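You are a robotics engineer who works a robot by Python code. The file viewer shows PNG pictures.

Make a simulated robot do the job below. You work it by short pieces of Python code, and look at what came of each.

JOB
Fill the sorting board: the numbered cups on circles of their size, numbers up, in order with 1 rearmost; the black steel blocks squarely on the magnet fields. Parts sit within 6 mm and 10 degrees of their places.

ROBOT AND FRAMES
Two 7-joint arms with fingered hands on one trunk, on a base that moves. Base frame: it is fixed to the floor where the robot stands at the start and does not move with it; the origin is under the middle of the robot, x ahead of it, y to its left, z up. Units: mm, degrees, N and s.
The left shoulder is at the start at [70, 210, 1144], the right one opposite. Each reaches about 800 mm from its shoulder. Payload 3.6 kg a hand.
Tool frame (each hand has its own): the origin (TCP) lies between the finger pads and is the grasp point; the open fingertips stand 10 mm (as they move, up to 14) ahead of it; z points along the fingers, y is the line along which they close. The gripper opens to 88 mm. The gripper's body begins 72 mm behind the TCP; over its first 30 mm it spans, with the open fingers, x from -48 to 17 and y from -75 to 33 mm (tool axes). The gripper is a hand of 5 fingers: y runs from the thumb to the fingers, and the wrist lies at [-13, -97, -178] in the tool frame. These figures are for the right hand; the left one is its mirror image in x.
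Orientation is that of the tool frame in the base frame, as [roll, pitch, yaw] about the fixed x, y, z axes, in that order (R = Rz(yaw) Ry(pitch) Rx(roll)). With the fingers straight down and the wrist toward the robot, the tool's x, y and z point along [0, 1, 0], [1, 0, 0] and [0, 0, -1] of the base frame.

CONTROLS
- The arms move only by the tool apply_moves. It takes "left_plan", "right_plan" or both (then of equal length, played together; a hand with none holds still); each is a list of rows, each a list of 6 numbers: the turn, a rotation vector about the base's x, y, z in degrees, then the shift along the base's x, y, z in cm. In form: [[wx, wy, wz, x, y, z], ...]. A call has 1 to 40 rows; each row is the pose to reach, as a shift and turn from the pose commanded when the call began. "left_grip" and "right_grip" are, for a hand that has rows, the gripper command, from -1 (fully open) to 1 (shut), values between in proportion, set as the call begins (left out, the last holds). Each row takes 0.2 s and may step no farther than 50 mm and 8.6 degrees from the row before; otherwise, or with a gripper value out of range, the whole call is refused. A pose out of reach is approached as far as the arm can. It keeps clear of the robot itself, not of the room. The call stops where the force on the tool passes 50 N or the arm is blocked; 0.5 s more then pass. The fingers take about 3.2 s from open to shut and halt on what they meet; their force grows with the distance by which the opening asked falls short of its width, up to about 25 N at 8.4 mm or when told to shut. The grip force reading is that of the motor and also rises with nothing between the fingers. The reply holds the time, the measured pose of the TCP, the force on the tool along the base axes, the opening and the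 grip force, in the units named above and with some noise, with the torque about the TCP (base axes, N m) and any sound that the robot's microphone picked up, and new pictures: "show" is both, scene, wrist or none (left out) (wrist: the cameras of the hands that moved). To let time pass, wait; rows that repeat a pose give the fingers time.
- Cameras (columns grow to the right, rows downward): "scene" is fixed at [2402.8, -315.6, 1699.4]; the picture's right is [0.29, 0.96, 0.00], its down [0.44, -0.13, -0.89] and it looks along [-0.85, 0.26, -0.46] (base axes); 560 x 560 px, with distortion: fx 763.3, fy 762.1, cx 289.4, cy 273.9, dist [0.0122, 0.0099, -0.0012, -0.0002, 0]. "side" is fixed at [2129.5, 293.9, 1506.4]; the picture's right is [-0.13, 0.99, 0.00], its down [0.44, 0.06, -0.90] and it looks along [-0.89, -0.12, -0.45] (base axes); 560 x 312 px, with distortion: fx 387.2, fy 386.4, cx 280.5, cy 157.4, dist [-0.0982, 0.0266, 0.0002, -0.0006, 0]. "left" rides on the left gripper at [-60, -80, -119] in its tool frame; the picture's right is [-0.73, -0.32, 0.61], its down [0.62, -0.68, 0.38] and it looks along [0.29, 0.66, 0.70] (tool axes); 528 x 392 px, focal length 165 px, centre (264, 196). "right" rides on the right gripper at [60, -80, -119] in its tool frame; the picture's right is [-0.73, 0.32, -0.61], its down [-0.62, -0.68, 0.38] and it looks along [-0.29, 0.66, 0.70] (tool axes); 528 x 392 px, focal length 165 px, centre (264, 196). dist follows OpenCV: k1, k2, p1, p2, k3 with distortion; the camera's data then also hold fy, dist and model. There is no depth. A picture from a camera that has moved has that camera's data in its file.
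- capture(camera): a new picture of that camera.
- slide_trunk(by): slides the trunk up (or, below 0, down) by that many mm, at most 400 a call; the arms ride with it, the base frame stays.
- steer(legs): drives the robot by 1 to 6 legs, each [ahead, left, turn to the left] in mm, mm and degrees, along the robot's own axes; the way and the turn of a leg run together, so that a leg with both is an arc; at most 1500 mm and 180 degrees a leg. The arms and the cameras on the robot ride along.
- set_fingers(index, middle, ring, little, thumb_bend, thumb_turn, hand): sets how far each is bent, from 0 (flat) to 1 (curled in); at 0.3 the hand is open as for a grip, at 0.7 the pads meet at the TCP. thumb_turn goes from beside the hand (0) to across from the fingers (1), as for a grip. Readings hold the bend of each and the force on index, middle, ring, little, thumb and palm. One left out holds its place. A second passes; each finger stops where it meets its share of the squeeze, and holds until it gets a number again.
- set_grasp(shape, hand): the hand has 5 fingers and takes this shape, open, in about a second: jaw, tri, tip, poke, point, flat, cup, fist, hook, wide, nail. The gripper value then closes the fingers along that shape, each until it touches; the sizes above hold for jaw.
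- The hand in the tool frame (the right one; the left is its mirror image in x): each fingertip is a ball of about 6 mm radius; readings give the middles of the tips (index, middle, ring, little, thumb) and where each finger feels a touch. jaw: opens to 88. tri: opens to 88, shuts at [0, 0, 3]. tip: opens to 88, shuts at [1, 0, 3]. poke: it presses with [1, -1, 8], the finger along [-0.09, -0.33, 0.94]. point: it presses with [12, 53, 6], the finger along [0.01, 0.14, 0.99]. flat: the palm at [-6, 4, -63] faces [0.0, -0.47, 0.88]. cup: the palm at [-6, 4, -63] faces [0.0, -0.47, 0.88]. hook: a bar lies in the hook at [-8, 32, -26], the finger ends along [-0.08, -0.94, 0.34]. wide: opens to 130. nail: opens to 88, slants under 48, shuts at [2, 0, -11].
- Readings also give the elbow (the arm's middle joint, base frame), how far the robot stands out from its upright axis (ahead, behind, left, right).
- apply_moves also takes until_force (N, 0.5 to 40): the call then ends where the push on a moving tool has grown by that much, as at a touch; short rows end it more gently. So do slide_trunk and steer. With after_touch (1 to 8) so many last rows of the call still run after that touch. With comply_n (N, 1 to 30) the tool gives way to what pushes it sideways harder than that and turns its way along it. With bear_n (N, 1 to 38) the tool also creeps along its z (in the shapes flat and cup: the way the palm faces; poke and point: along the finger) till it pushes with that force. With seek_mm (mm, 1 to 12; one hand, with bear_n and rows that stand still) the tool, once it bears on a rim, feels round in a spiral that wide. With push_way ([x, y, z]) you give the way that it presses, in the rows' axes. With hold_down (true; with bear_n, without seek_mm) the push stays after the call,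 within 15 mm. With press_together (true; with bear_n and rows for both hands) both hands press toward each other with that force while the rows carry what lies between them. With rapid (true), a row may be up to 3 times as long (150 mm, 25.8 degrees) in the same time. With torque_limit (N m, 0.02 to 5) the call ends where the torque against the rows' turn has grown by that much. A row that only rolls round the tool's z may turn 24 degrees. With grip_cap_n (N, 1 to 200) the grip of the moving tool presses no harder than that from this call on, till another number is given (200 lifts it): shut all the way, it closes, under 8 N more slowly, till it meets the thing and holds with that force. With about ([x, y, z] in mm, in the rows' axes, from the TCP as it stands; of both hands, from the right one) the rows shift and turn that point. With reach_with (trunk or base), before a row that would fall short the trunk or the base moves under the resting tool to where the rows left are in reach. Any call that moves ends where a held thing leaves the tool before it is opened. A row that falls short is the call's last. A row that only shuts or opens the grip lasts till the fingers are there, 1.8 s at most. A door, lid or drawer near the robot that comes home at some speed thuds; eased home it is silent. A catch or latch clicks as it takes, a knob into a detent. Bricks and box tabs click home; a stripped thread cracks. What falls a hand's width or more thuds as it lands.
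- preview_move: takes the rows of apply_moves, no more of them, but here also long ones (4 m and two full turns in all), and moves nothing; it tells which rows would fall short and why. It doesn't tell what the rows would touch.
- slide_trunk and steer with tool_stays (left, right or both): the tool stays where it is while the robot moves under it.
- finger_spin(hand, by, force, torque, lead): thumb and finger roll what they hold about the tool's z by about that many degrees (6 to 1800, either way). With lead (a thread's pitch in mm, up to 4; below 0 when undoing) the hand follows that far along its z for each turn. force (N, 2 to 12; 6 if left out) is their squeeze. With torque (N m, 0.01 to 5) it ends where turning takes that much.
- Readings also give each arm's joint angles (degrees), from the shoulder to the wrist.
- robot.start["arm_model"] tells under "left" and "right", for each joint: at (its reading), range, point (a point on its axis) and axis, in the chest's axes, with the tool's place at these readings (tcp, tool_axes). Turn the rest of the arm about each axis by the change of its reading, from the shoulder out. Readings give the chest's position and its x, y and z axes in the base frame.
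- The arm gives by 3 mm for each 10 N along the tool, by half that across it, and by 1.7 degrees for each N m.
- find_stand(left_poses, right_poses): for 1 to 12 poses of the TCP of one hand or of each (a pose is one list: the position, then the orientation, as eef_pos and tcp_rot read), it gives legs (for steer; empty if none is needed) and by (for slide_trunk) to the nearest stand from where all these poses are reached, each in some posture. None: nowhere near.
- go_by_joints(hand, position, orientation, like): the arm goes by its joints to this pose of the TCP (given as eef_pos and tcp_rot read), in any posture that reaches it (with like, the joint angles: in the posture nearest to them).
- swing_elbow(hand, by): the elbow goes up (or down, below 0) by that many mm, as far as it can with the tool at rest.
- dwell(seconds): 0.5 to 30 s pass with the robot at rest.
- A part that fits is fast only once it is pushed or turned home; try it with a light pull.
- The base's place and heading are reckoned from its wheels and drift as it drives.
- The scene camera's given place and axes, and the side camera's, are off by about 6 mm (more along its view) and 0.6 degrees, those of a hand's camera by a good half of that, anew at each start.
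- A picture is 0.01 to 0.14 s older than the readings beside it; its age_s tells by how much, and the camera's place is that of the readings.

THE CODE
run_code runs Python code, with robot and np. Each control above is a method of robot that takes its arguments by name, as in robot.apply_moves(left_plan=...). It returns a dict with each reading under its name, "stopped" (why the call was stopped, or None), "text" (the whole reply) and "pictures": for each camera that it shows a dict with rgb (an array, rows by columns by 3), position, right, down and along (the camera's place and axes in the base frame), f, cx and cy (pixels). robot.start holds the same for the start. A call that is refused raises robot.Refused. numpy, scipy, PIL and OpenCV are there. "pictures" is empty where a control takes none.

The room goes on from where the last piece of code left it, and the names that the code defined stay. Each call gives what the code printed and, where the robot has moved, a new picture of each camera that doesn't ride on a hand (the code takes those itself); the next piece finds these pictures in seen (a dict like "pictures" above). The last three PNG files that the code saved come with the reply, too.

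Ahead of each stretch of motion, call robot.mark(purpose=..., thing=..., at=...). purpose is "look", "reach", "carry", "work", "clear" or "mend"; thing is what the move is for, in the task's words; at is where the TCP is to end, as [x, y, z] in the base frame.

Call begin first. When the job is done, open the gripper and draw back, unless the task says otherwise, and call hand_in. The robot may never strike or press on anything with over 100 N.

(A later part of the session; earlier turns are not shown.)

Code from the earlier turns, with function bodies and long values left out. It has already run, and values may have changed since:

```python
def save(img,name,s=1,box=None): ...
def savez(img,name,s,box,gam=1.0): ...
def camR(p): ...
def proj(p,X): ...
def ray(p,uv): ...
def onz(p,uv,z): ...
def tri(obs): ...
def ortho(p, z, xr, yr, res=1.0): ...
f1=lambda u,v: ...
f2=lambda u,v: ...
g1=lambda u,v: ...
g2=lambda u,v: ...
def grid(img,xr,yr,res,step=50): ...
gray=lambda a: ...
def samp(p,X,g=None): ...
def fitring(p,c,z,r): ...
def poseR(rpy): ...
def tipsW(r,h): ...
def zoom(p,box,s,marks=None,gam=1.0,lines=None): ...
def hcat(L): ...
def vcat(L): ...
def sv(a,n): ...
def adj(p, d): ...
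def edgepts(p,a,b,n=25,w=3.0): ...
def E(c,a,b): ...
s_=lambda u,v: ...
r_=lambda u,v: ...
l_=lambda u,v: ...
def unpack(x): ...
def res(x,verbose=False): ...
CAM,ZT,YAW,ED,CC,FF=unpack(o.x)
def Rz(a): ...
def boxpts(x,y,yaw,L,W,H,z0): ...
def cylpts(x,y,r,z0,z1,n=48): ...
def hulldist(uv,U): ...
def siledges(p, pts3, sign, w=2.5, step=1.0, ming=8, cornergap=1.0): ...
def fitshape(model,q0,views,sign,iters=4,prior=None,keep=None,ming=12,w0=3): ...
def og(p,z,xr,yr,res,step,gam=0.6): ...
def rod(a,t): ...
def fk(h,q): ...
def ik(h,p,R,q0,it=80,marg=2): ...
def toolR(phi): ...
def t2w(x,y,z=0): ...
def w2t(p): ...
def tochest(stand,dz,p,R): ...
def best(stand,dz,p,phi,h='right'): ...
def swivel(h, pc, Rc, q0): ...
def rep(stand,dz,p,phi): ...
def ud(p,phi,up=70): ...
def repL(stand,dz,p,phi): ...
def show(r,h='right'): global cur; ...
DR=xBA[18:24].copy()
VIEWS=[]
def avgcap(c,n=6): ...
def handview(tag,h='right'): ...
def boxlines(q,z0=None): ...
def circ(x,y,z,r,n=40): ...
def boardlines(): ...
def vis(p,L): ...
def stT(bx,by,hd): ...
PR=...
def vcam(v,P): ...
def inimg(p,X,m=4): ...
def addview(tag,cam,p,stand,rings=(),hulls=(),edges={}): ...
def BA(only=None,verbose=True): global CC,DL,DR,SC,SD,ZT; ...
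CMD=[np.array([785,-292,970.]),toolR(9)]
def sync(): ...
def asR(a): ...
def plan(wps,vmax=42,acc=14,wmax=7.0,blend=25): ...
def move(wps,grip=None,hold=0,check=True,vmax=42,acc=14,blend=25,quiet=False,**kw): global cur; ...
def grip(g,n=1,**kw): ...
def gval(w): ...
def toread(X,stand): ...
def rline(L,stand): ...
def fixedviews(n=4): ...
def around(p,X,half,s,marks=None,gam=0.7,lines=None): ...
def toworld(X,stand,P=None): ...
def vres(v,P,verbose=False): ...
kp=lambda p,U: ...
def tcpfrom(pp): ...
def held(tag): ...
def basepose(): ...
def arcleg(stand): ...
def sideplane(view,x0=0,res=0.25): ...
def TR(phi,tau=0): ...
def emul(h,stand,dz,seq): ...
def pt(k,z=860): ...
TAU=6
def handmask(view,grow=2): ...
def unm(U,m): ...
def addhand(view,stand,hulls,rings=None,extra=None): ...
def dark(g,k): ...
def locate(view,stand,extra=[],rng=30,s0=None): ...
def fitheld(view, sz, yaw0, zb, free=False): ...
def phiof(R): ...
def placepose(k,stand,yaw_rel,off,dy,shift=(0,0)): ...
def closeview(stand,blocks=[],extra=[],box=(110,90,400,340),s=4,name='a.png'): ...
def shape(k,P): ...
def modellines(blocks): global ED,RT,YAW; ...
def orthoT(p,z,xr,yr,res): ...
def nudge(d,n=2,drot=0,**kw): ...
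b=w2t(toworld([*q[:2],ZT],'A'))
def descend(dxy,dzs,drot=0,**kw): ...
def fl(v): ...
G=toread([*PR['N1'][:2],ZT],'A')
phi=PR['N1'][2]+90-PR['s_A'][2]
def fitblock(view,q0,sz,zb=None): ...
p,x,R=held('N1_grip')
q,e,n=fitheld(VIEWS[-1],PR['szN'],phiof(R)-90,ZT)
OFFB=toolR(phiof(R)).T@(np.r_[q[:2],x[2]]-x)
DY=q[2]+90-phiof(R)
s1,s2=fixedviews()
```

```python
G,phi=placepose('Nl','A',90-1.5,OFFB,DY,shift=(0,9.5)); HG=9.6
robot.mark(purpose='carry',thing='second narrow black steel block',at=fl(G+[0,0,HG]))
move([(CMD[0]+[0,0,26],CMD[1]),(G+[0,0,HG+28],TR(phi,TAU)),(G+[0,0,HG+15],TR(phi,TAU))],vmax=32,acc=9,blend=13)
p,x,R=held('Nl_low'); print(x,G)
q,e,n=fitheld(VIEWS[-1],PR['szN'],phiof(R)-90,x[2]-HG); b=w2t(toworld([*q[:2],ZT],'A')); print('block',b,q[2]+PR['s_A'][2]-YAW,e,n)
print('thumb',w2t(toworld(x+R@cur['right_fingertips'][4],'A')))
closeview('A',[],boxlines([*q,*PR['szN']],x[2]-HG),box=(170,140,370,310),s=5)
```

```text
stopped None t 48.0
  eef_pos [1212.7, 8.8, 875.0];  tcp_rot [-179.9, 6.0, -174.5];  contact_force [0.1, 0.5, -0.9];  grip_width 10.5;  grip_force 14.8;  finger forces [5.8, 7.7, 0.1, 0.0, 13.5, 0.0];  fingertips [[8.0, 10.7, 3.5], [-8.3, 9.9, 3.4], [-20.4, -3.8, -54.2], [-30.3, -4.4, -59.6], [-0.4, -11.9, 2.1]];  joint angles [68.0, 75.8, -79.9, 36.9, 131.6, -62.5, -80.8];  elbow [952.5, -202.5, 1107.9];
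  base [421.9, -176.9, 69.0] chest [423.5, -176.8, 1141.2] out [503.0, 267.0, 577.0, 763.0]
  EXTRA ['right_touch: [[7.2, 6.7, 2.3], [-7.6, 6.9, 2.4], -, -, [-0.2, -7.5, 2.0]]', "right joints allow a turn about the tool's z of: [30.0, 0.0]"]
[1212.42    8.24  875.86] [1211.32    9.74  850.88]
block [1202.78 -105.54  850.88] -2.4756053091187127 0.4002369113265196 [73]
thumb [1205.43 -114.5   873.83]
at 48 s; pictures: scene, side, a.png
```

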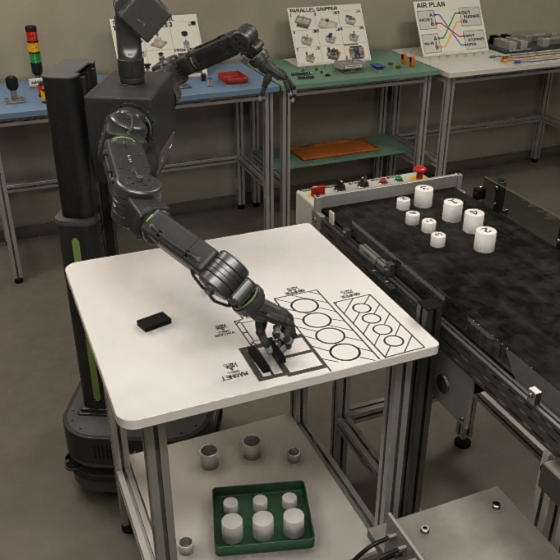

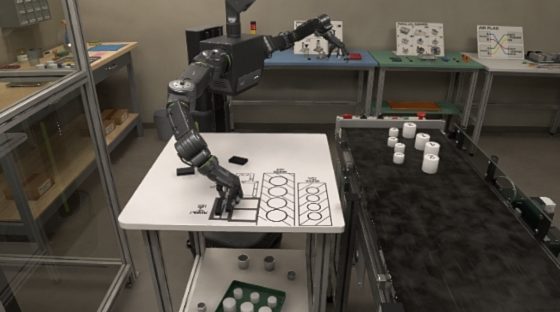

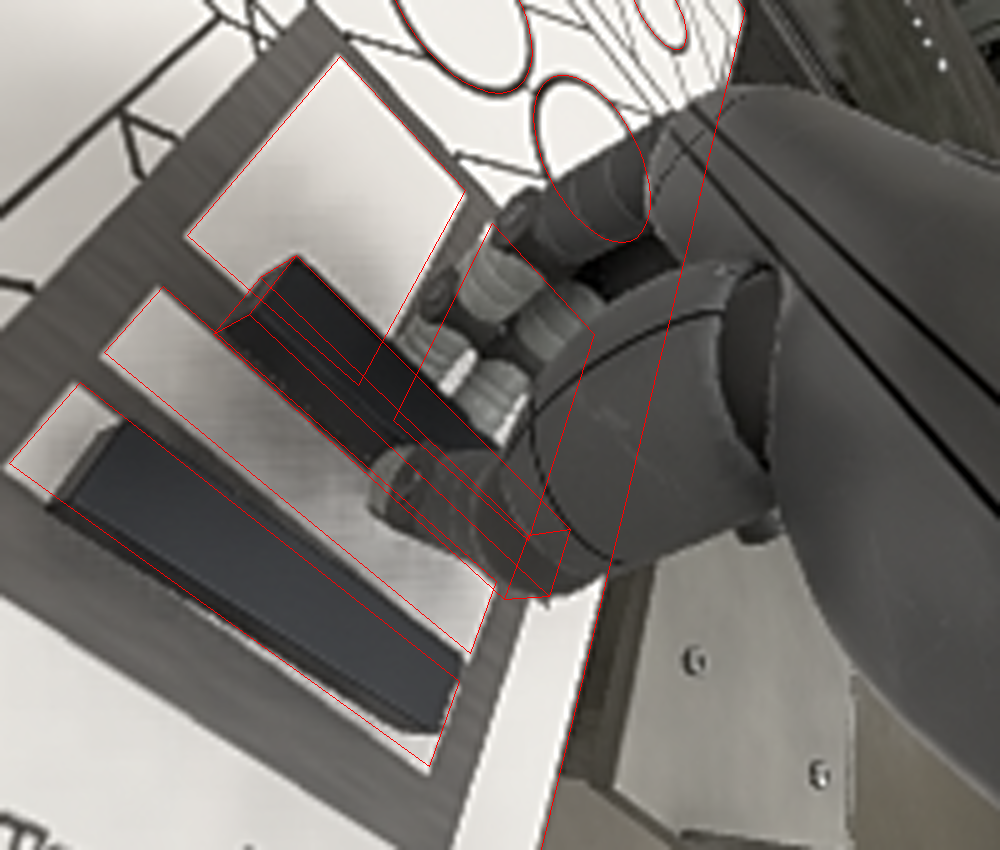

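```python
r=descend(t2w(-0.8,2.0),x[2]-(ZT+HG)-np.array([12,8,4.5,2.5,1.2,0.2,-0.8,-1.8,-2.6]),until_force=2.5)
p,x,R=held('Nl_set'); print(x,'thumb',w2t(toworld(x+R@cur['right_fingertips'][4],'A')))
if x[2]<862:
    grip(gval(21),1)
    p,x,R=held('Nl_rel'); print(x,'tips',[w2t(toworld(x+R@t,'A')) for t in np.array(cur['right_fingertips'])[[0,1,4]]])
q,e,n=fitheld(VIEWS[-1],PR['szN'],phiof(R)-90,ZT); print('block',w2t(toworld([*q[:2],ZT],'A')),q[2]+PR['s_A'][2]-YAW,e,n)
closeview('A',[],boxlines([*q,*PR['szN']]),box=(170,140,370,310),s=5)
```

```text
stopped stopped in row 8 (right hand): the force on the tool changed by as much as was asked; the commanded pose now lies on the row's line, as far along as the tool got t 50.2
  eef_pos [1209.7, 11.2, 860.8];  tcp_rot [-179.9, 6.0, -174.5];  contact_force [0.6, -0.5, 0.6];  grip_width 10.6;  grip_force 15.6;  finger forces [6.1, 8.1, 0.0, 0.0, 14.2, 0.1];  fingertips [[8.0, 10.7, 3.5], [-8.3, 9.9, 3.4], [-20.4, -3.8, -54.2], [-30.3, -4.4, -59.6], [-0.4, -11.9, 2.1]];  joint angles [65.5, 74.8, -79.4, 36.3, 133.2, -61.0, -82.0];  elbow [945.8, -201.7, 1103.3];
  base [421.9, -176.9, 69.0] chest [423.3, -176.7, 1141.2] out [505.0, 267.0, 577.0, 760.0]
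  EXTRA ['right_touch: [[8.2, 7.4, 3.4], [-7.8, 6.7, 3.2], -, -, [0.4, -8.5, 2.2]]', "right joints allow a turn about the tool's z of: [30.0, 0.0]", "stopped in row 8 (right hand): the force on the tool changed by as much as was asked; the commanded pose now lies on the row's line, as far along as the tool got"]
[1209.82   11.84  862.23] thumb [1203.18 -110.69  860.23]
block [1201.4   -98.22  850.88] -0.37014104013963056 0.09909004572931401 [71]
at 50 s; pictures: scene, side, a.png
```

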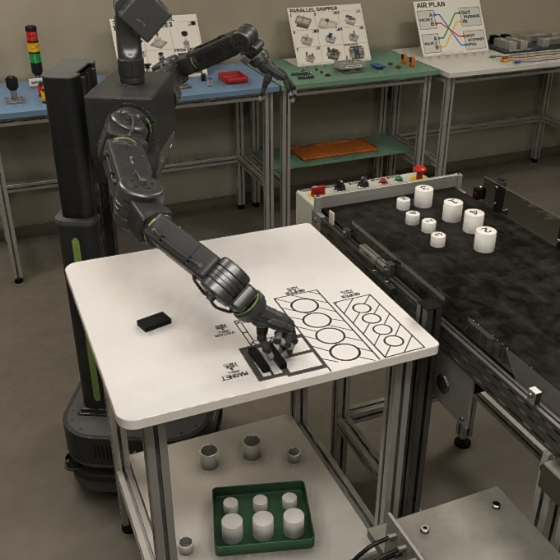

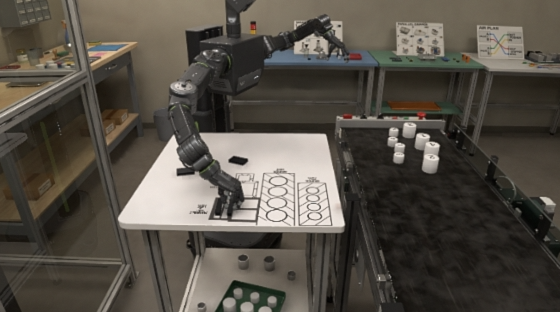

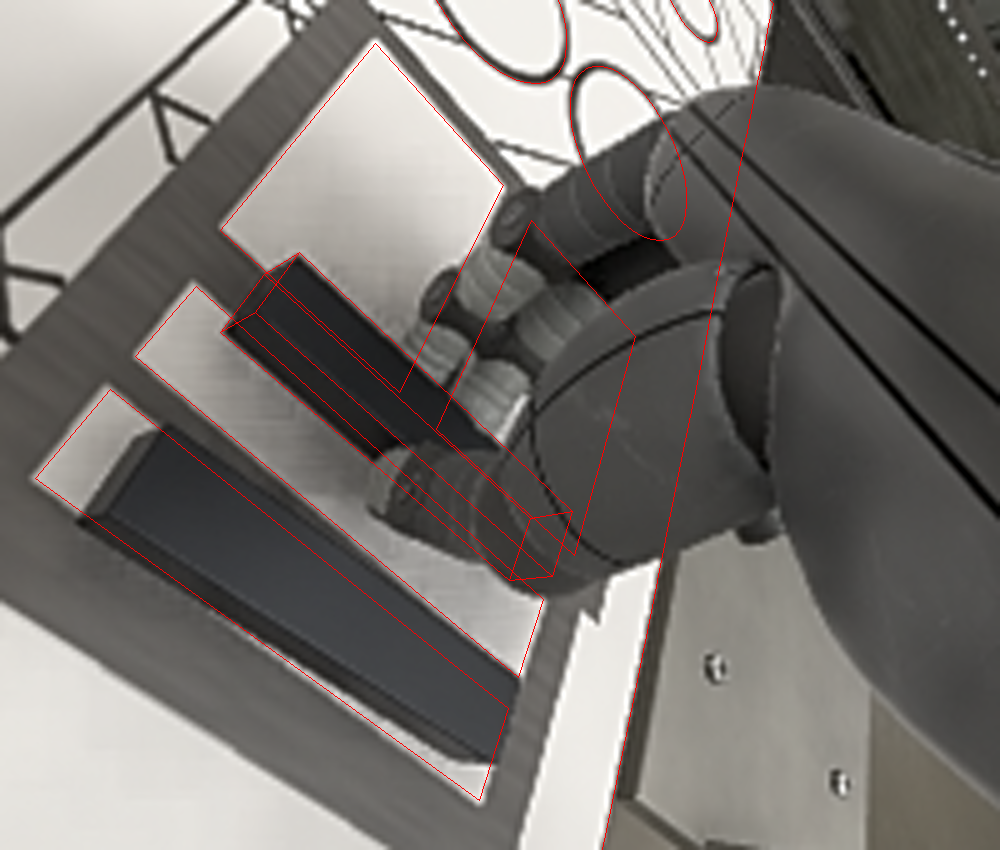

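```python
robot.mark(purpose='work',thing='second narrow black steel block',at=fl(CMD[0]+t2w(0,-38)))
grip(gval(21),1)
p,x,R=held('Nl_rel'); tp=[w2t(toworld(x+R@t,'A')) for t in np.array(cur['right_fingertips'])[[0,1,4]]]; print(x,'tips',tp)
q,e,n=fitheld(VIEWS[-1],PR['szN'],phiof(R)-90,ZT); print('block',w2t(toworld([*q[:2],ZT],'A')),q[2]+PR['s_A'][2]-YAW,e,n)
assert max(cur['right_finger forces'])<0.8
P0=CMD[0].copy()
move([(P0+[0,0,17],CMD[1])],vmax=10,acc=6,check=False,quiet=True)
move([(P0+t2w(0,-15,16),CMD[1])],vmax=3,acc=2,grip=gval(62),check=False)
p,x,R=held('Nl_open'); tp=[w2t(toworld(x+R@t,'A')) for t in np.array(cur['right_fingertips'])[[0,1,4]]]; print(x,'tips',tp)
q,e,n=fitblock(VIEWS[-1],q,PR['szN']); print('block',w2t(toworld([*q[:2],ZT],'A')),q[2]+PR['s_A'][2]-YAW,e,n)
closeview('A',[],boxlines([*q,*PR['szN']]),box=(170,140,370,310),s=5)
```

```text
stopped None t 51.4
  eef_pos [1209.5, 11.1, 860.9];  tcp_rot [-179.9, 6.0, -174.5];  contact_force [0.5, 0.0, 0.2];  grip_width 19.3;  grip_force 0.1;  finger forces [0.3, 0.1, 0.0, 0.0, 0.0, 0.1];  fingertips [[7.2, 17.8, 3.0], [-7.2, 15.0, 3.4], [-20.4, -3.8, -54.2], [-30.3, -4.4, -59.6], [-1.3, -15.9, 2.5]];  joint angles [65.5, 74.8, -79.4, 36.3, 133.2, -61.0, -82.0];  elbow [945.8, -201.7, 1103.3];
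  base [421.9, -176.9, 69.0] chest [423.2, -176.7, 1141.2] out [509.0, 267.0, 577.0, 760.0]
  EXTRA ['left_mean force: [0.02, 0.04, 0.04]', 'right_mean force: [0.2, -0.16, 0.7]', 'right_touch: [[11.0, 16.8, 9.6], -, -, -, -]', "right joints allow a turn about the tool's z of: [30.0, 0.0]"]
[1209.65   11.74  862.39] tips [array([1195.29,  -81.15,  858.6 ]), array([1209.68,  -83.82,  859.69]), array([1203.97, -114.77,  860.09])]
block [1201.36  -98.21  850.88] -0.08733136900283522 0.09796214967651373 [77]
stopped None t 54.9
  eef_pos [1211.2, -3.2, 878.0];  tcp_rot [-179.9, 6.0, -174.5];  contact_force [-0.3, -0.8, 0.0];  grip_width 65.0;  grip_force 0.1;  finger forces [0.0, 0.0, 0.0, 0.0, 0.0, 0.0];  fingertips [[7.1, 37.1, 4.5], [-7.1, 36.6, 2.4], [-21.5, -5.9, -47.3], [-30.9, -7.0, -52.4], [-0.3, -38.4, 3.3]];  joint angles [66.3, 77.8, -78.4, 38.8, 131.8, -62.6, -81.1];  elbow [947.9, -212.5, 1103.6];
  base [421.9, -176.9, 69.0] chest [423.3, -176.8, 1141.2] out [507.0, 267.0, 577.0, 767.0]
  EXTRA ["right joints allow a turn about the tool's z of: [30.0, -10.0]"]
[1211.94   -3.32  877.25] tips [array([1196.35,  -77.06,  871.87]), array([1210.26,  -77.42,  875.44]), array([1204.22, -152.48,  874.17])]
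block [1201.22  -99.39  850.88] -0.01318731938303852 0.100277808039138 [127]
at 55 s; pictures: scene, side, a.png
```

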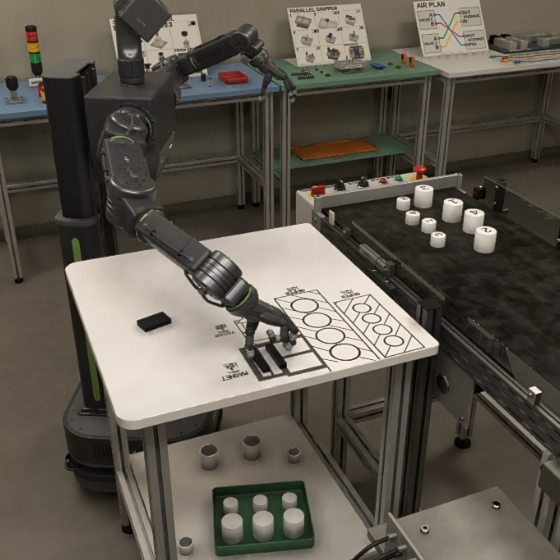

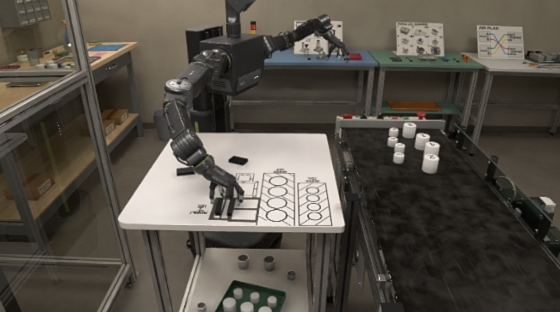

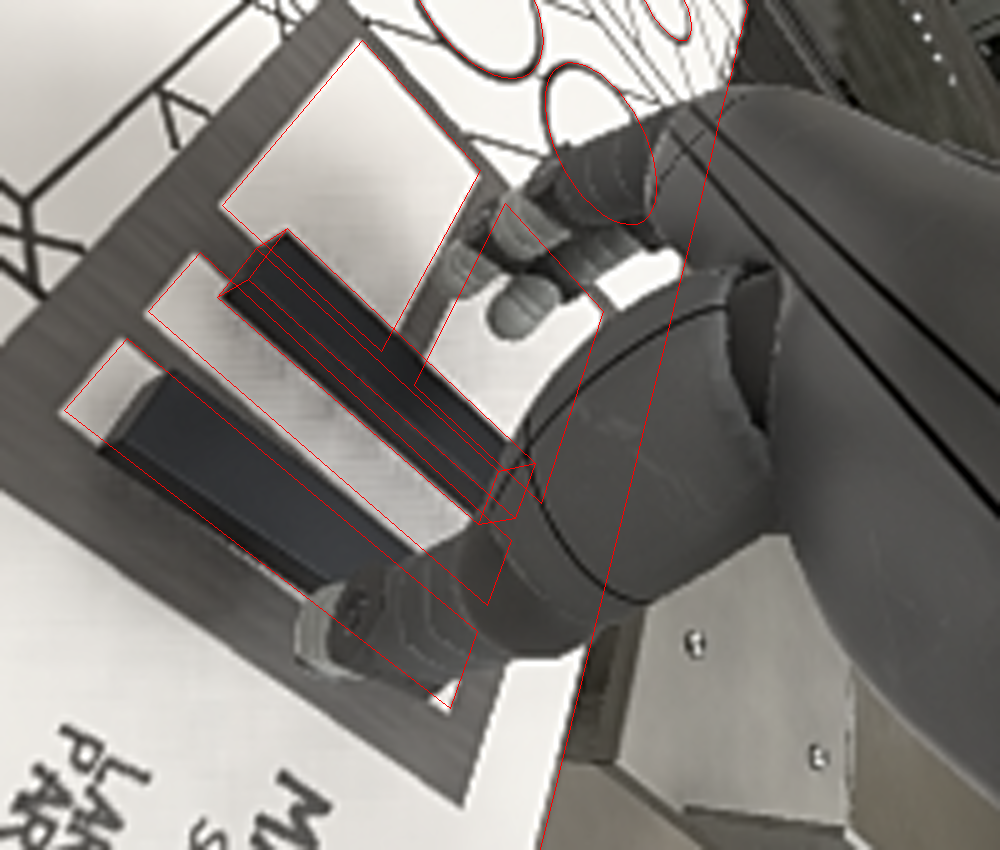

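```python
P1=CMD[0].copy(); dz=862.9-P1[2]
move([(P1+t2w(-1,-4,dz),CMD[1]),(P1+t2w(-1.3,-20.3,dz),CMD[1])],vmax=4.5,acc=2,blend=3,check=True)
p,x,R=held('Nl_push'); tp=[w2t(toworld(x+R@t,'A')) for t in np.array(cur['right_fingertips'])[[0,1,4]]]; print(x,'tips',tp)
g=toread([*PR['Nl'][:2],ZT],'A')
q,e,n=fitblock(VIEWS[-1],[g[0],g[1],q[2]],PR['szN']); print('block',w2t(toworld([*q[:2],ZT],'A')),q[2]+PR['s_A'][2]-YAW,e,n)
closeview('A',[],boxlines([*q,*PR['szN']]),box=(170,140,370,310),s=5)
sv(zoom(p,(170,140,370,310),5,None,0.7),'b.png')
```

```text
stopped None t 57.2
  eef_pos [1212.6, -23.2, 862.1];  tcp_rot [-179.9, 6.0, -174.5];  contact_force [0.3, 0.6, 0.3];  grip_width 65.2;  grip_force 0.0;  finger forces [0.2, 0.3, 0.0, 0.0, 0.0, 0.0];  fingertips [[7.1, 37.1, 4.5], [-7.1, 36.6, 2.4], [-21.5, -5.9, -47.3], [-30.9, -7.0, -52.4], [-0.3, -38.4, 3.3]];  joint angles [61.7, 79.3, -77.6, 38.7, 136.1, -61.7, -84.7];  elbow [949.0, -221.9, 1106.8];
  base [421.9, -176.9, 69.0] chest [423.3, -176.8, 1141.2] out [489.0, 267.0, 577.0, 774.0]
  EXTRA ["right joints allow a turn about the tool's z of: [30.0, -10.0]"]
[1212.36  -22.2   863.27] tips [array([1195.09,  -95.91,  857.93]), array([1208.99,  -96.26,  861.51]), array([1203.04, -171.33,  860.14])]
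block [1201.08 -108.2   850.88] 1.3185953329689317 0.10128939123255964 [91]
at 57 s; pictures: scene, side, a.png, b.png
```

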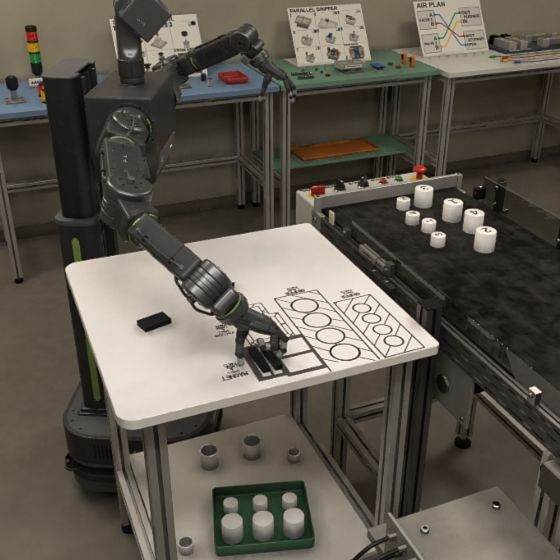

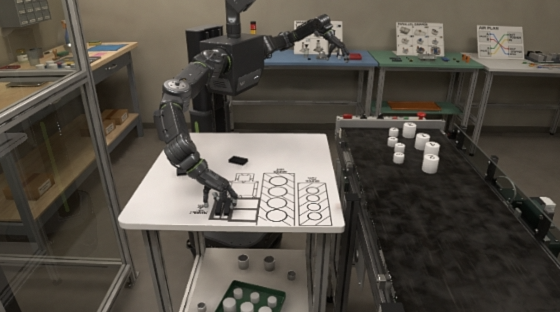

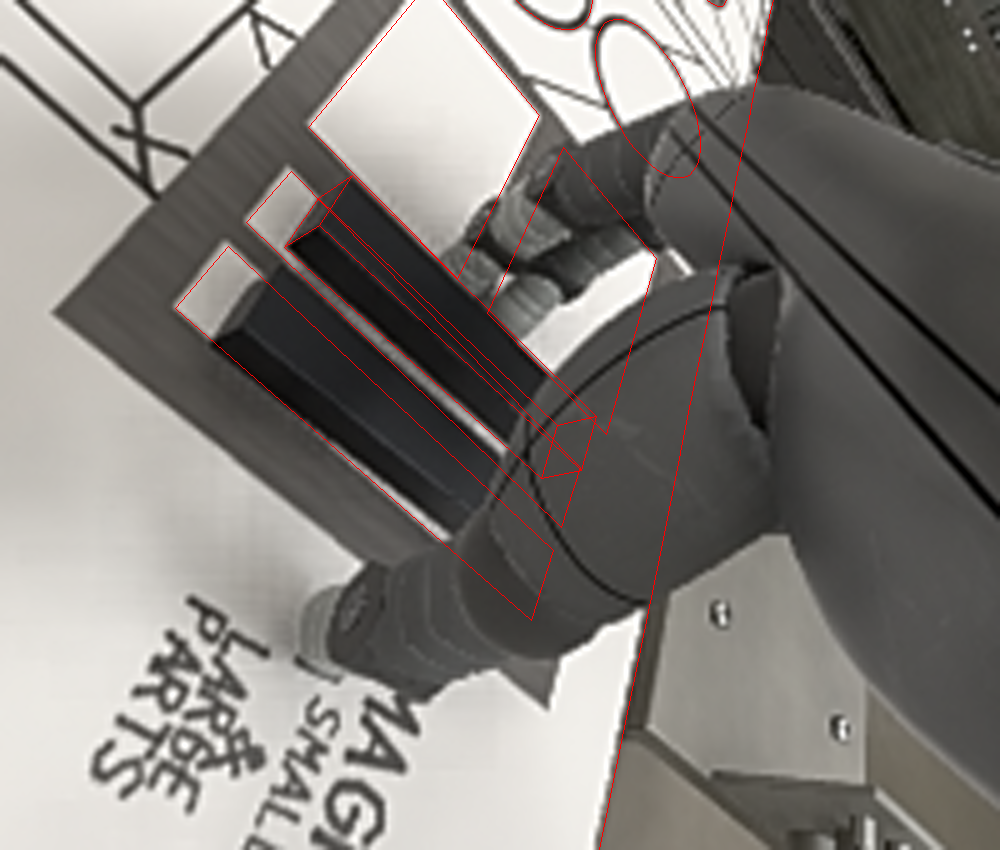

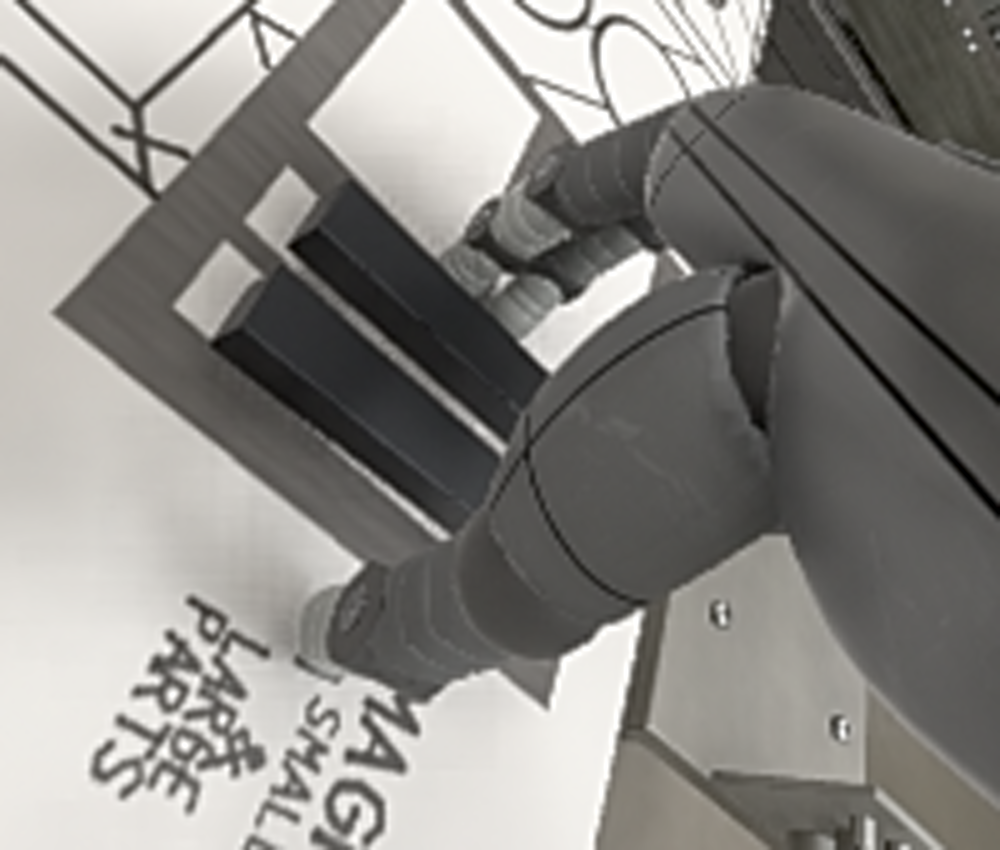

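```python
nudge(t2w(0,-2.7,0),2,drot=-1.5)
p,x,R=held('Nl_push2')
q,e,n=fitblock(VIEWS[-1],[g[0],g[1],q[2]],PR['szN']); b=w2t(toworld([*q[:2],ZT],'A')); print('block',b,q[2]+PR['s_A'][2]-YAW,e,n)
sv(zoom(p,(170,140,370,310),4,None,0.7),'b.png')
if abs(b[1]+111.2)<2:
    G=toread([*PR['W2'][:2],ZT],'A'); phi=PR['W2'][2]-90-PR['s_A'][2]
    robot.mark(purpose='reach',thing='wide black steel block',at=fl(G+[0,0,10]))
    move([(CMD[0]+t2w(0,6,4),CMD[1]),(CMD[0]+t2w(0,8,34),CMD[1]),(G+[0,0,45],phi),(G+[0,0,28],phi)],blend=12,vmax=38,acc=9,grip=gval(54))
    p,x,R=held('W2_low'); print(x,G)
    q,e,n=fitblock(VIEWS[-1],[G[0],G[1],phi+90],PR['szW']); print(q,e,n)
    closeview('A',['W2','W1'])
```

```text
stopped None t 58.1
  eef_pos [1213.7, -26.5, 861.7];  tcp_rot [-179.9, 5.9, -175.9];  contact_force [-0.5, 0.5, -0.1];  grip_width 65.2;  grip_force 0.0;  finger forces [0.1, 0.2, 0.1, 0.0, 0.1, 0.0];  fingertips [[7.1, 37.1, 4.5], [-7.1, 36.6, 2.4], [-21.5, -5.9, -47.3], [-30.9, -7.0, -52.4], [-0.3, -38.4, 3.3]];  joint angles [61.2, 80.1, -77.7, 39.9, 136.1, -60.6, -83.3];  elbow [947.0, -227.2, 1105.8];
  base [421.9, -176.9, 69.0] chest [423.3, -176.9, 1141.2] out [486.0, 267.0, 577.0, 774.0]
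  EXTRA ["right joints allow a turn about the tool's z of: [30.0, -10.0]"]
block [1202.4  -109.69  850.88] -1.3574490938789863 0.06266915928113548 [36]
stopped None t 62.0
  eef_pos [1010.1, -195.5, 880.8];  tcp_rot [179.9, 0.1, 109.6];  contact_force [1.0, -0.1, -0.1];  grip_width 55.7;  grip_force 0.0;  finger forces [0.0, 0.1, 0.2, 0.1, 0.0, 0.0];  fingertips [[6.4, 32.3, 3.4], [-7.2, 33.3, 2.6], [-21.5, -5.9, -47.3], [-30.9, -7.0, -52.4], [0.6, -34.7, 2.5]];  joint angles [64.7, 136.0, -101.5, 132.0, 39.0, -37.1, 77.2];  elbow [795.3, -446.6, 1220.4];
  base [421.9, -176.9, 69.0] chest [422.2, -176.8, 1141.9] out [449.0, 267.0, 578.0, 609.0]
  EXTRA ["right joints allow a turn about the tool's z of: [170.0, -360.0]"]
[1010.99 -194.22  880.42] [1011.59 -194.2   850.88]
[1011.11 -195.    110.02] 0.09927947361633471 [116]
at 62 s; pictures: scene, side, b.png, a.png
```

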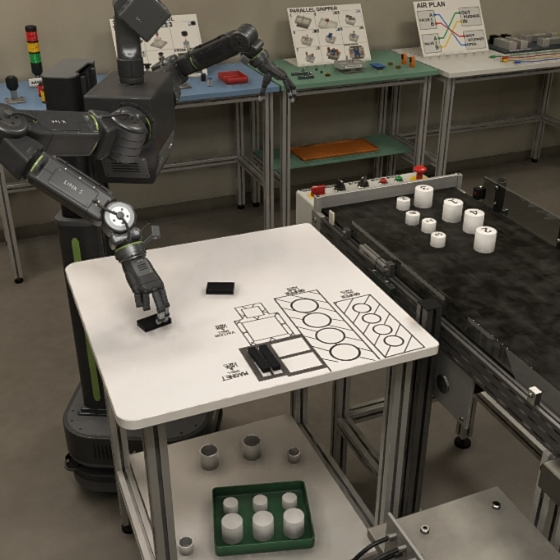

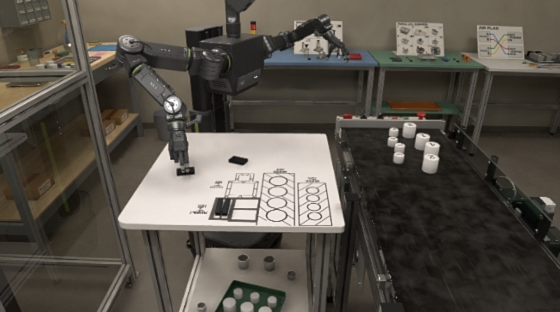

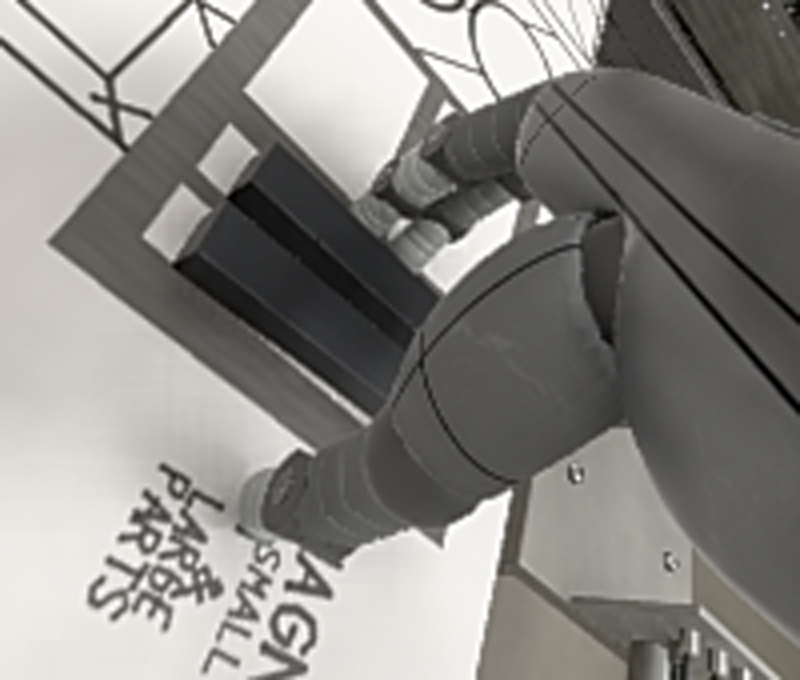

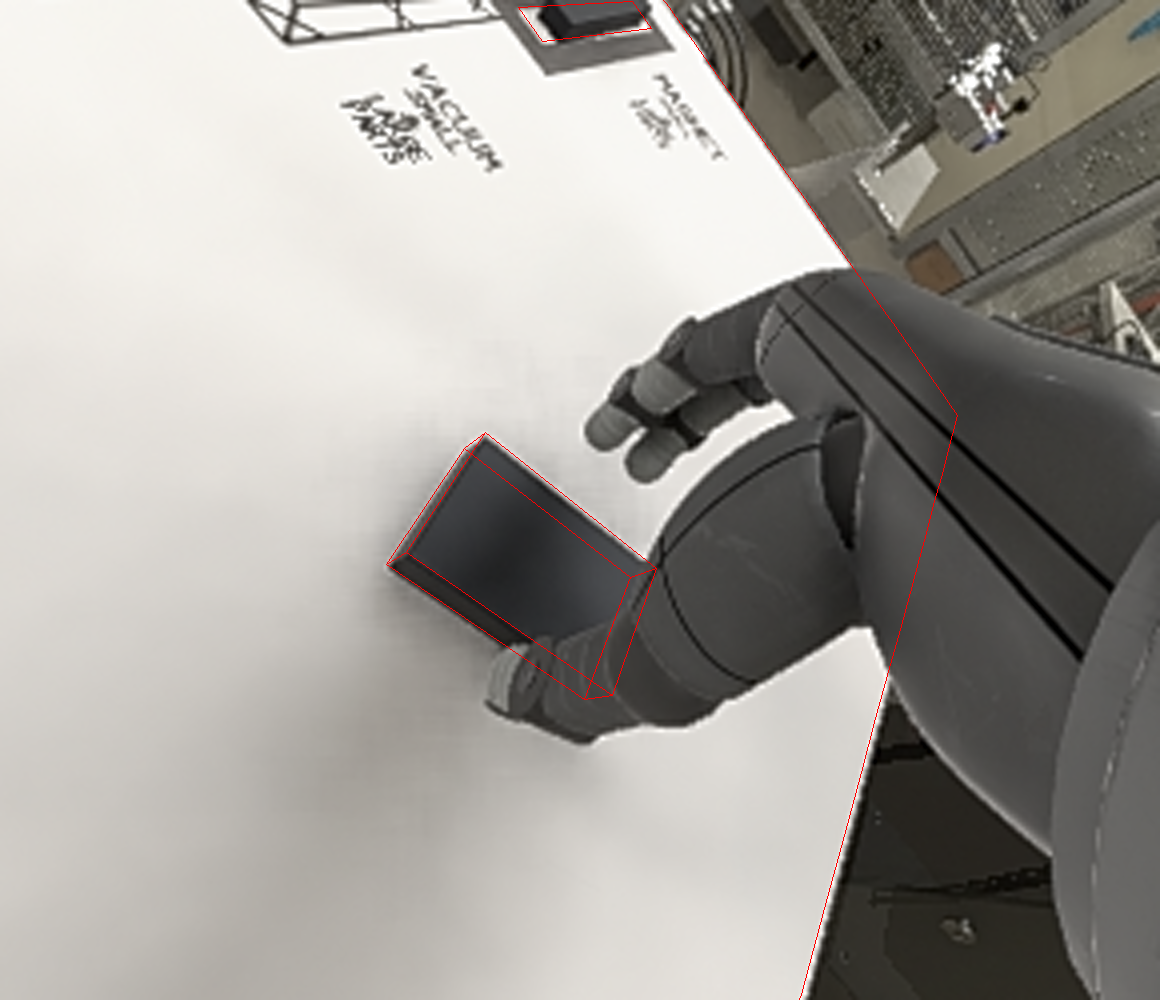

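```python
r=descend(np.array(q[:2])+toolR(phi)[:2,1]*0.5-CMD[0][:2],CMD[0][2]-np.array([875,870,865.5,862.5,860.8,859.7]),until_force=3)
grip(1,1,grip_cap_n=20)
p,x,R=held('W2_grip'); HG=(x[2]+cur['right_eef_pos'][2])/2-ZT; print(x)
q,e,n=fitheld(VIEWS[-1],PR['szW'],phiof(R)-90,ZT); OFFB=toolR(phiof(R)).T@(np.r_[q[:2],x[2]]-x); DY=q[2]+90-phiof(R); print(OFFB,DY,e,n)
closeview('A',[],boxlines([*q,*PR['szW']]),box=(170,140,370,310),s=5)
```

```text
stopped None t 63.6
  eef_pos [1010.4, -194.7, 860.6];  tcp_rot [180.0, 0.1, 109.8];  contact_force [-0.6, 0.5, 0.6];  grip_width 55.7;  grip_force 0.0;  finger forces [0.0, 0.0, 0.1, 0.0, 0.0, 0.1];  fingertips [[6.4, 32.3, 3.4], [-7.2, 33.3, 2.6], [-21.5, -5.9, -47.3], [-30.9, -7.0, -52.4], [0.6, -34.7, 2.5]];  joint angles [67.7, 134.0, -106.2, 130.6, 34.3, -37.4, 79.5];  elbow [803.6, -442.8, 1210.8];
  base [421.9, -176.9, 69.0] chest [422.3, -176.8, 1141.9] out [449.0, 267.0, 578.0, 609.0]
  EXTRA ["right joints allow a turn about the tool's z of: [170.0, -360.0]"]
stopped None t 65.7
  eef_pos [1010.2, -194.5, 860.5];  tcp_rot [180.0, 0.2, 109.8];  contact_force [0.0, 0.3, 0.0];  grip_width 29.1;  grip_force 20.5;  finger forces [9.7, 9.5, 0.0, 0.0, 19.2, 0.0];  fingertips [[6.8, 21.0, 3.1], [-7.9, 21.3, 3.4], [-21.1, -5.8, -52.3], [-29.4, -5.8, -58.1], [-0.2, -23.3, 1.3]];  joint angles [67.7, 134.0, -106.3, 130.7, 34.2, -37.4, 79.5];  elbow [802.8, -443.5, 1206.4];
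  base [421.9, -176.9, 69.0] chest [422.2, -176.8, 1141.9] out [449.0, 267.0, 578.0, 604.0]
  EXTRA ['left_mean force: [0.03, -0.05, -0.06]', 'right_mean force: [0.23, 0.25, 0.25]', 'right_touch: [[7.4, 17.8, 3.3], [-8.5, 18.4, 2.9], -, -, [-0.2, -20.3, 2.8]]', "right joints allow a turn about the tool's z of: [170.0, -360.0]"]
[1010.99 -193.61  860.1 ]
[-0.86 -0.86 -0.  ] 0.41801173310810213 0.0939159294658225 [79]
at 66 s; pictures: scene, side, a.png
```

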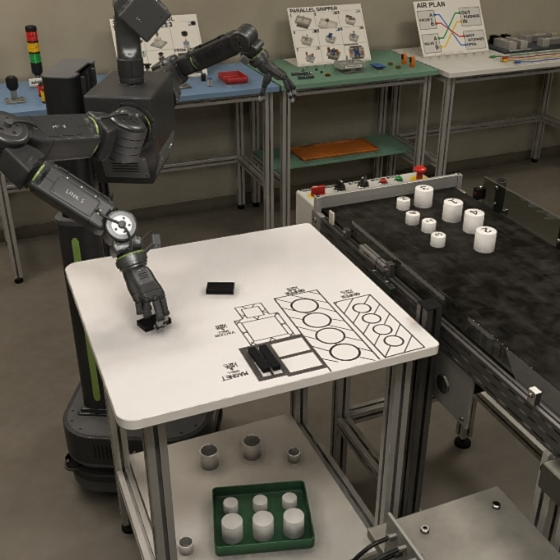

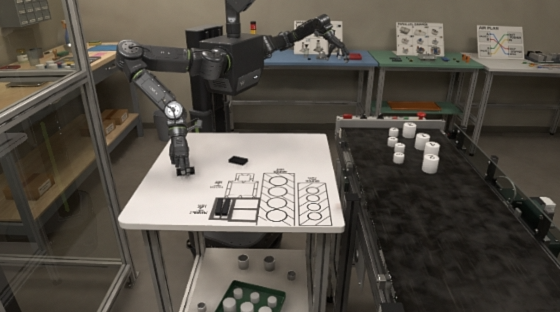

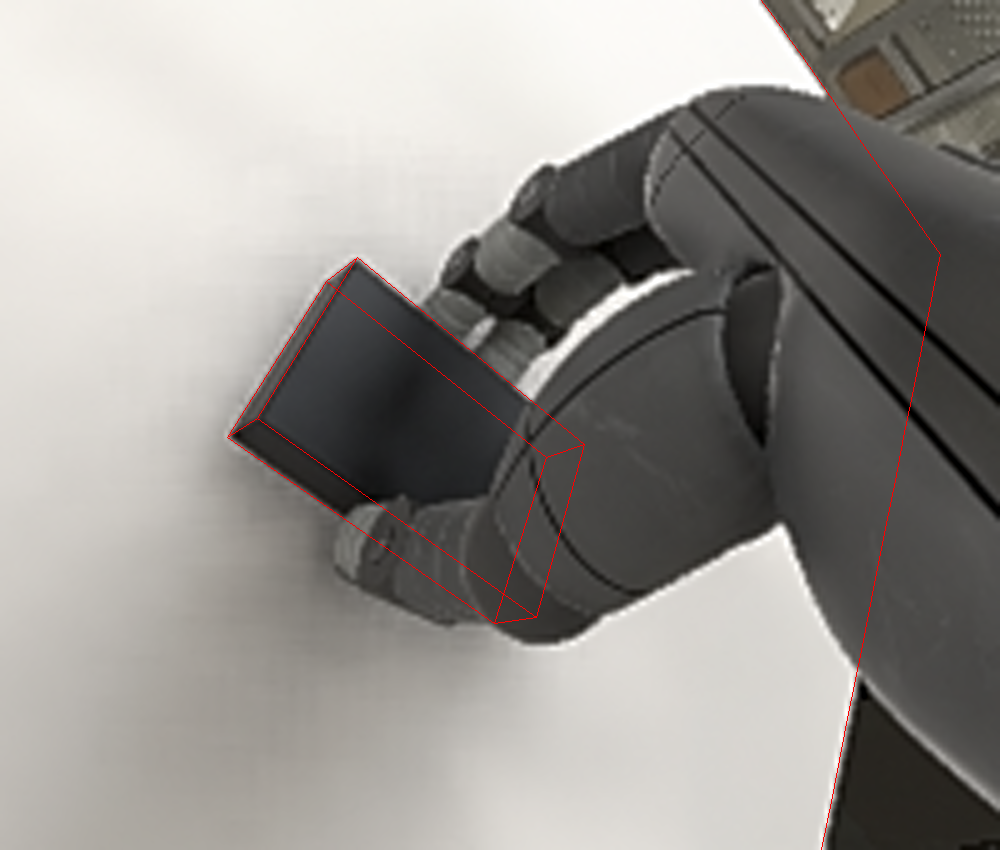

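```python
G,phi=placepose('Wf','A',0,OFFB,DY)
robot.mark(purpose='carry',thing='wide black steel block',at=fl(G+[0,0,HG]))
move([(CMD[0]+[0,0,24],CMD[1]),(G+t2w(-95,-8,HG+26),phi),(G+[0,0,HG+20],phi),(G+[0,0,HG+8],phi)],vmax=30,acc=7,blend=40)
p,x,R=held('Wf_low'); print(x,G)
def report(view,sz,yaw0,zb,k):
    q,e,n=fitheld(view,sz,yaw0,zb); b=w2t(toworld([*q[:2],ZT],'A')); d=b[:2]-w2t(PR[k][:2])[:2]; print('block',b,'off',d,'yaw',q[2]+PR['s_A'][2]-YAW,e,n); return q,d
q,d=report(VIEWS[-1],PR['szW'],phiof(R)-90,x[2]-HG,'Wf')
print('by hand pose',w2t(toworld(x+toolR(phiof(R))@OFFB,'A'))[:2]-w2t(PR['Wf'][:2])[:2])
closeview('A',[],boxlines([*q,*PR['szW']],x[2]-HG),box=(150,140,370,330),s=5)
```

```text
stopped None t 69.6
  eef_pos [1236.3, 56.5, 868.1];  tcp_rot [179.9, 0.1, 94.5];  contact_force [-0.3, -0.3, -2.4];  grip_width 28.6;  grip_force 20.1;  finger forces [9.5, 10.0, 0.0, 0.0, 19.5, 0.0];  fingertips [[7.4, 21.5, 3.3], [-7.9, 21.3, 3.4], [-20.9, -3.4, -54.8], [-30.5, -3.8, -58.9], [-1.7, -24.2, 2.2]];  joint angles [70.9, 71.7, -81.5, 57.7, 56.9, -57.5, 63.0];  elbow [951.8, -180.9, 1108.5];
  base [421.9, -176.9, 69.0] chest [424.0, -176.3, 1140.6] out [545.0, 267.0, 577.0, 729.0]
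  EXTRA ['right_touch: [[6.6, 17.8, 3.4], [-8.2, 18.1, 3.5], -, -, [0.0, -19.9, 2.4]]', "right joints allow a turn about the tool's z of: [40.0, -60.0]"]
[1236.12   55.75  867.59] [1236.92   57.13  850.88]
block [1231.75  -58.63  850.88] off [-0.78 -1.76] yaw -89.88340864123359 0.10033236197756423 [80]
by hand pose [-0.92 -1.3 ]
at 70 s; pictures: scene, side, a.png
```

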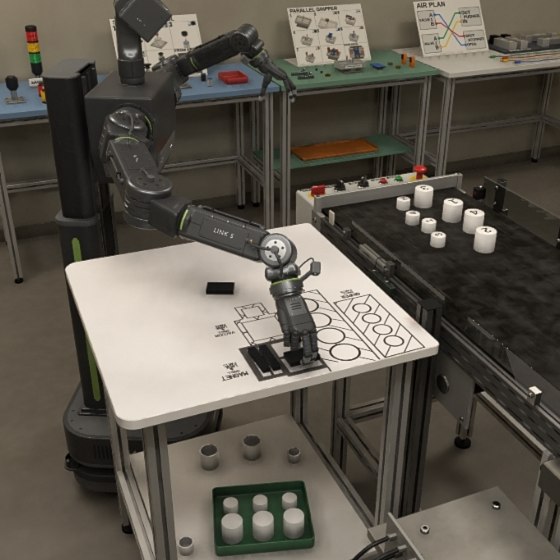

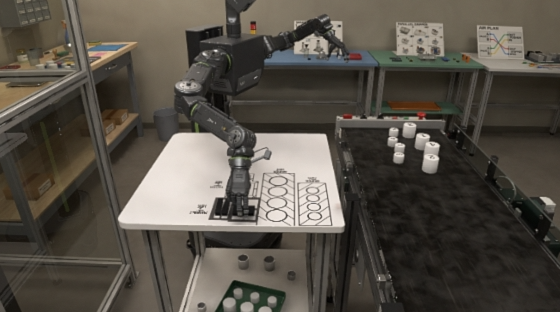

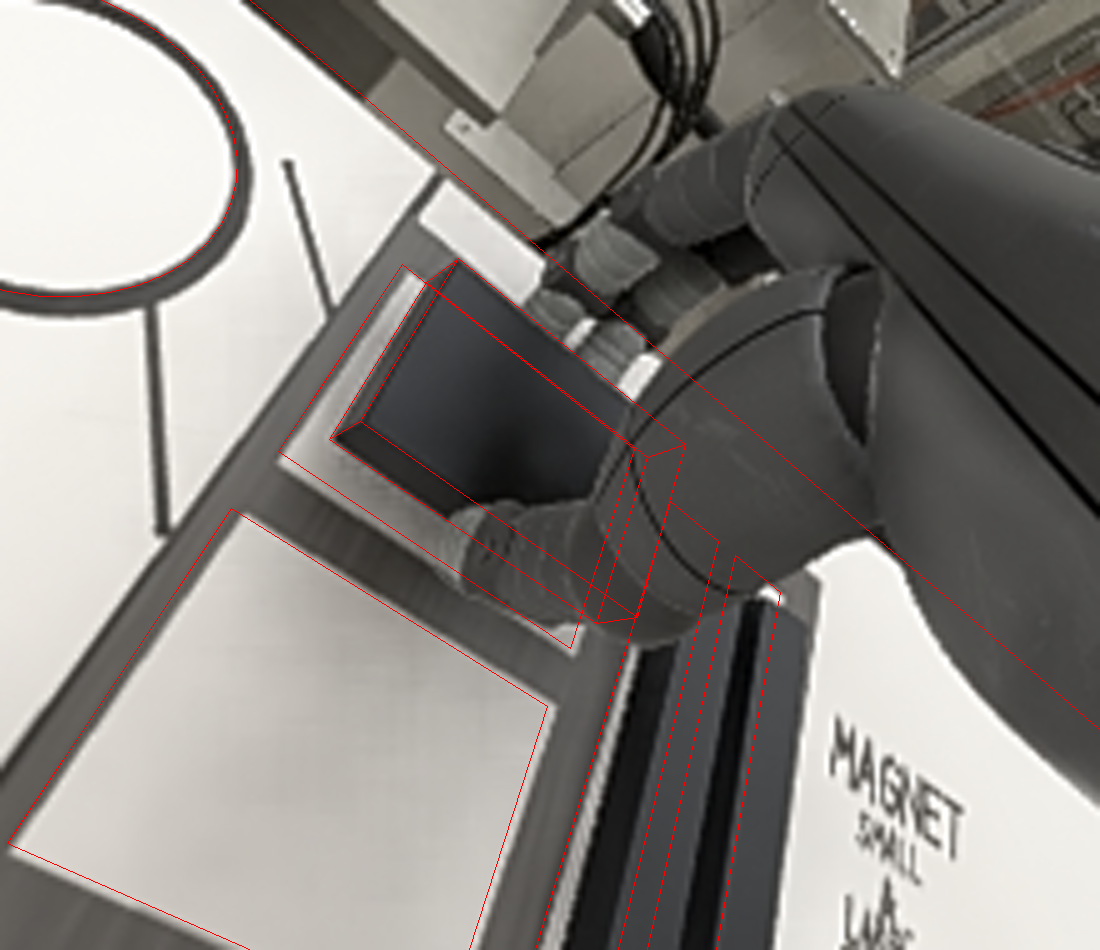

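```python
r=descend(t2w(0,0.3),CMD[0][2]-(ZT+HG)-np.array([5.5,3,1.5,0.4,-0.6,-1.6,-2.6]),until_force=3.5)
p,x,R=held('Wf_set'); q,d=report(VIEWS[-1],PR['szW'],phiof(R)-90,ZT,'Wf')
if np.linalg.norm(d)<3 and cur['right_eef_pos'][2]<862:
    robot.mark(purpose='clear',thing='wide black steel block',at=fl(x+[0,0,30]))
    grip(gval(54),1)
    p,x,R=held('Wf_rel'); q,d=report(VIEWS[-1],PR['szW'],phiof(R)-90,ZT,'Wf')
    closeview('A',[],boxlines([*q,*PR['szW']]),box=(150,140,370,330),s=4,name='b.png')
    if np.linalg.norm(d)<3.2:
        G=toread([*PR['W1'][:2],ZT],'A'); phi=PR['W1'][2]-PR['s_A'][2]; TW=3
        Gn,phin=placepose('Wn','A',90,np.zeros(3),0)
        print(emul('right',basepose(),cur['chest position'][2]-1143.3,[(CMD[0]+[0,0,30],CMD[1])]+ud(G+[0,0,9],TR(phi,TW),30)+ud(Gn+[0,0,9],TR(phin,TW),30)))
        robot.mark(purpose='reach',thing='second wide black steel block',at=fl(G+[0,0,10]))
        move([(CMD[0]+[0,0,34],CMD[1]),(G+[0,0,45],TR(phi,TW)),(G+[0,0,28],TR(phi,TW))],blend=15,vmax=38,acc=9,grip=gval(76))
        p,x,R=held('W1_low'); print(x,G)
        q,e,n=fitblock(VIEWS[-1],[G[0],G[1],phi],PR['szW']); print(q,e,n)
        closeview('A',['W1'])
```

```text
stopped stopped in row 7 (right hand): the force on the tool changed by as much as was asked; the commanded pose now lies on the row's line, as far along as the tool got t 71.7
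  eef_pos [1236.9, 57.0, 861.0];  tcp_rot [179.8, 0.1, 94.5];  contact_force [-0.6, -0.2, 0.3];  grip_width 29.0;  grip_force 20.3;  finger forces [9.7, 9.9, 0.1, 0.1, 19.9, 0.0];  fingertips [[7.4, 21.5, 3.3], [-6.8, 20.6, 3.1], [-20.9, -3.4, -54.8], [-30.5, -3.8, -58.9], [0.7, -23.7, 3.5]];  joint angles [69.9, 70.9, -81.5, 56.5, 56.9, -56.3, 63.2];  elbow [949.3, -176.3, 1102.4];
  base [421.9, -176.9, 69.0] chest [423.5, -176.4, 1140.6] out [547.0, 267.0, 578.0, 728.0]
  EXTRA ['right_touch: [[6.2, 17.7, 4.3], [-7.2, 18.0, 3.1], -, -, [0.9, -19.7, 3.2]]', "right joints allow a turn about the tool's z of: [40.0, -60.0]", "stopped in row 7 (right hand): the force on the tool changed by as much as was asked; the commanded pose now lies on the row's line, as far along as the tool got"]
block [1233.08  -55.81  850.88] off [0.55 1.07] yaw -90.65686664545184 0.09692098060889975 [78]
stopped None t 73.4
  eef_pos [1237.2, 56.8, 861.0];  tcp_rot [179.8, 0.1, 94.5];  contact_force [-0.2, -0.3, -0.6];  grip_width 54.5;  grip_force 0.1;  finger forces [0.1, 0.0, 0.0, 0.0, 0.1, 0.0];  fingertips [[6.6, 32.9, 4.1], [-7.5, 32.9, 2.9], [-21.4, -6.2, -47.0], [-30.9, -7.0, -52.4], [-0.2, -34.2, 2.0]];  joint angles [69.9, 70.9, -81.5, 56.5, 56.8, -56.3, 63.2];  elbow [949.3, -176.3, 1102.4];
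  base [421.9, -176.9, 69.0] chest [423.6, -176.4, 1140.6] out [549.0, 267.0, 577.0, 734.0]
  EXTRA ['left_mean force: [-0.21, 0.04, 0.01]', 'right_mean force: [-0.3, 0.13, -0.01]', "right joints allow a turn about the tool's z of: [40.0, -60.0]"]
block [1233.15  -55.9   850.88] off [0.62 0.98] yaw -90.5936644321953 0.09930769339645451 [92]
every row is in reach
stopped None t 77.1
  eef_pos [912.8, -28.8, 878.4];  tcp_rot [179.9, 3.1, 161.0];  contact_force [0.4, -0.1, 0.6];  grip_width 75.3;  grip_force 0.1;  finger forces [0.0, 0.0, 0.1, 0.0, 0.0, 0.0];  fingertips [[7.6, 44.3, 3.7], [-7.5, 44.4, 3.5], [-21.4, -6.2, -47.0], [-30.1, -7.1, -51.9], [-0.3, -44.4, 1.4]];  joint angles [63.1, 116.1, -91.9, 139.5, 46.7, -34.2, 43.9];  elbow [875.5, -382.3, 1190.0];
  base [421.9, -176.9, 69.0] chest [422.5, -176.5, 1141.4] out [449.0, 267.0, 578.0, 560.0]
  EXTRA ["right joints allow a turn about the tool's z of: [10.0, -10.0]"]
[912.48 -29.25 880.19] [911.23 -28.66 850.88]
[912.09 -29.59  70.8 ] 0.1010165895184798 [141]
at 77 s; pictures: scene, side, b.png, a.png
```

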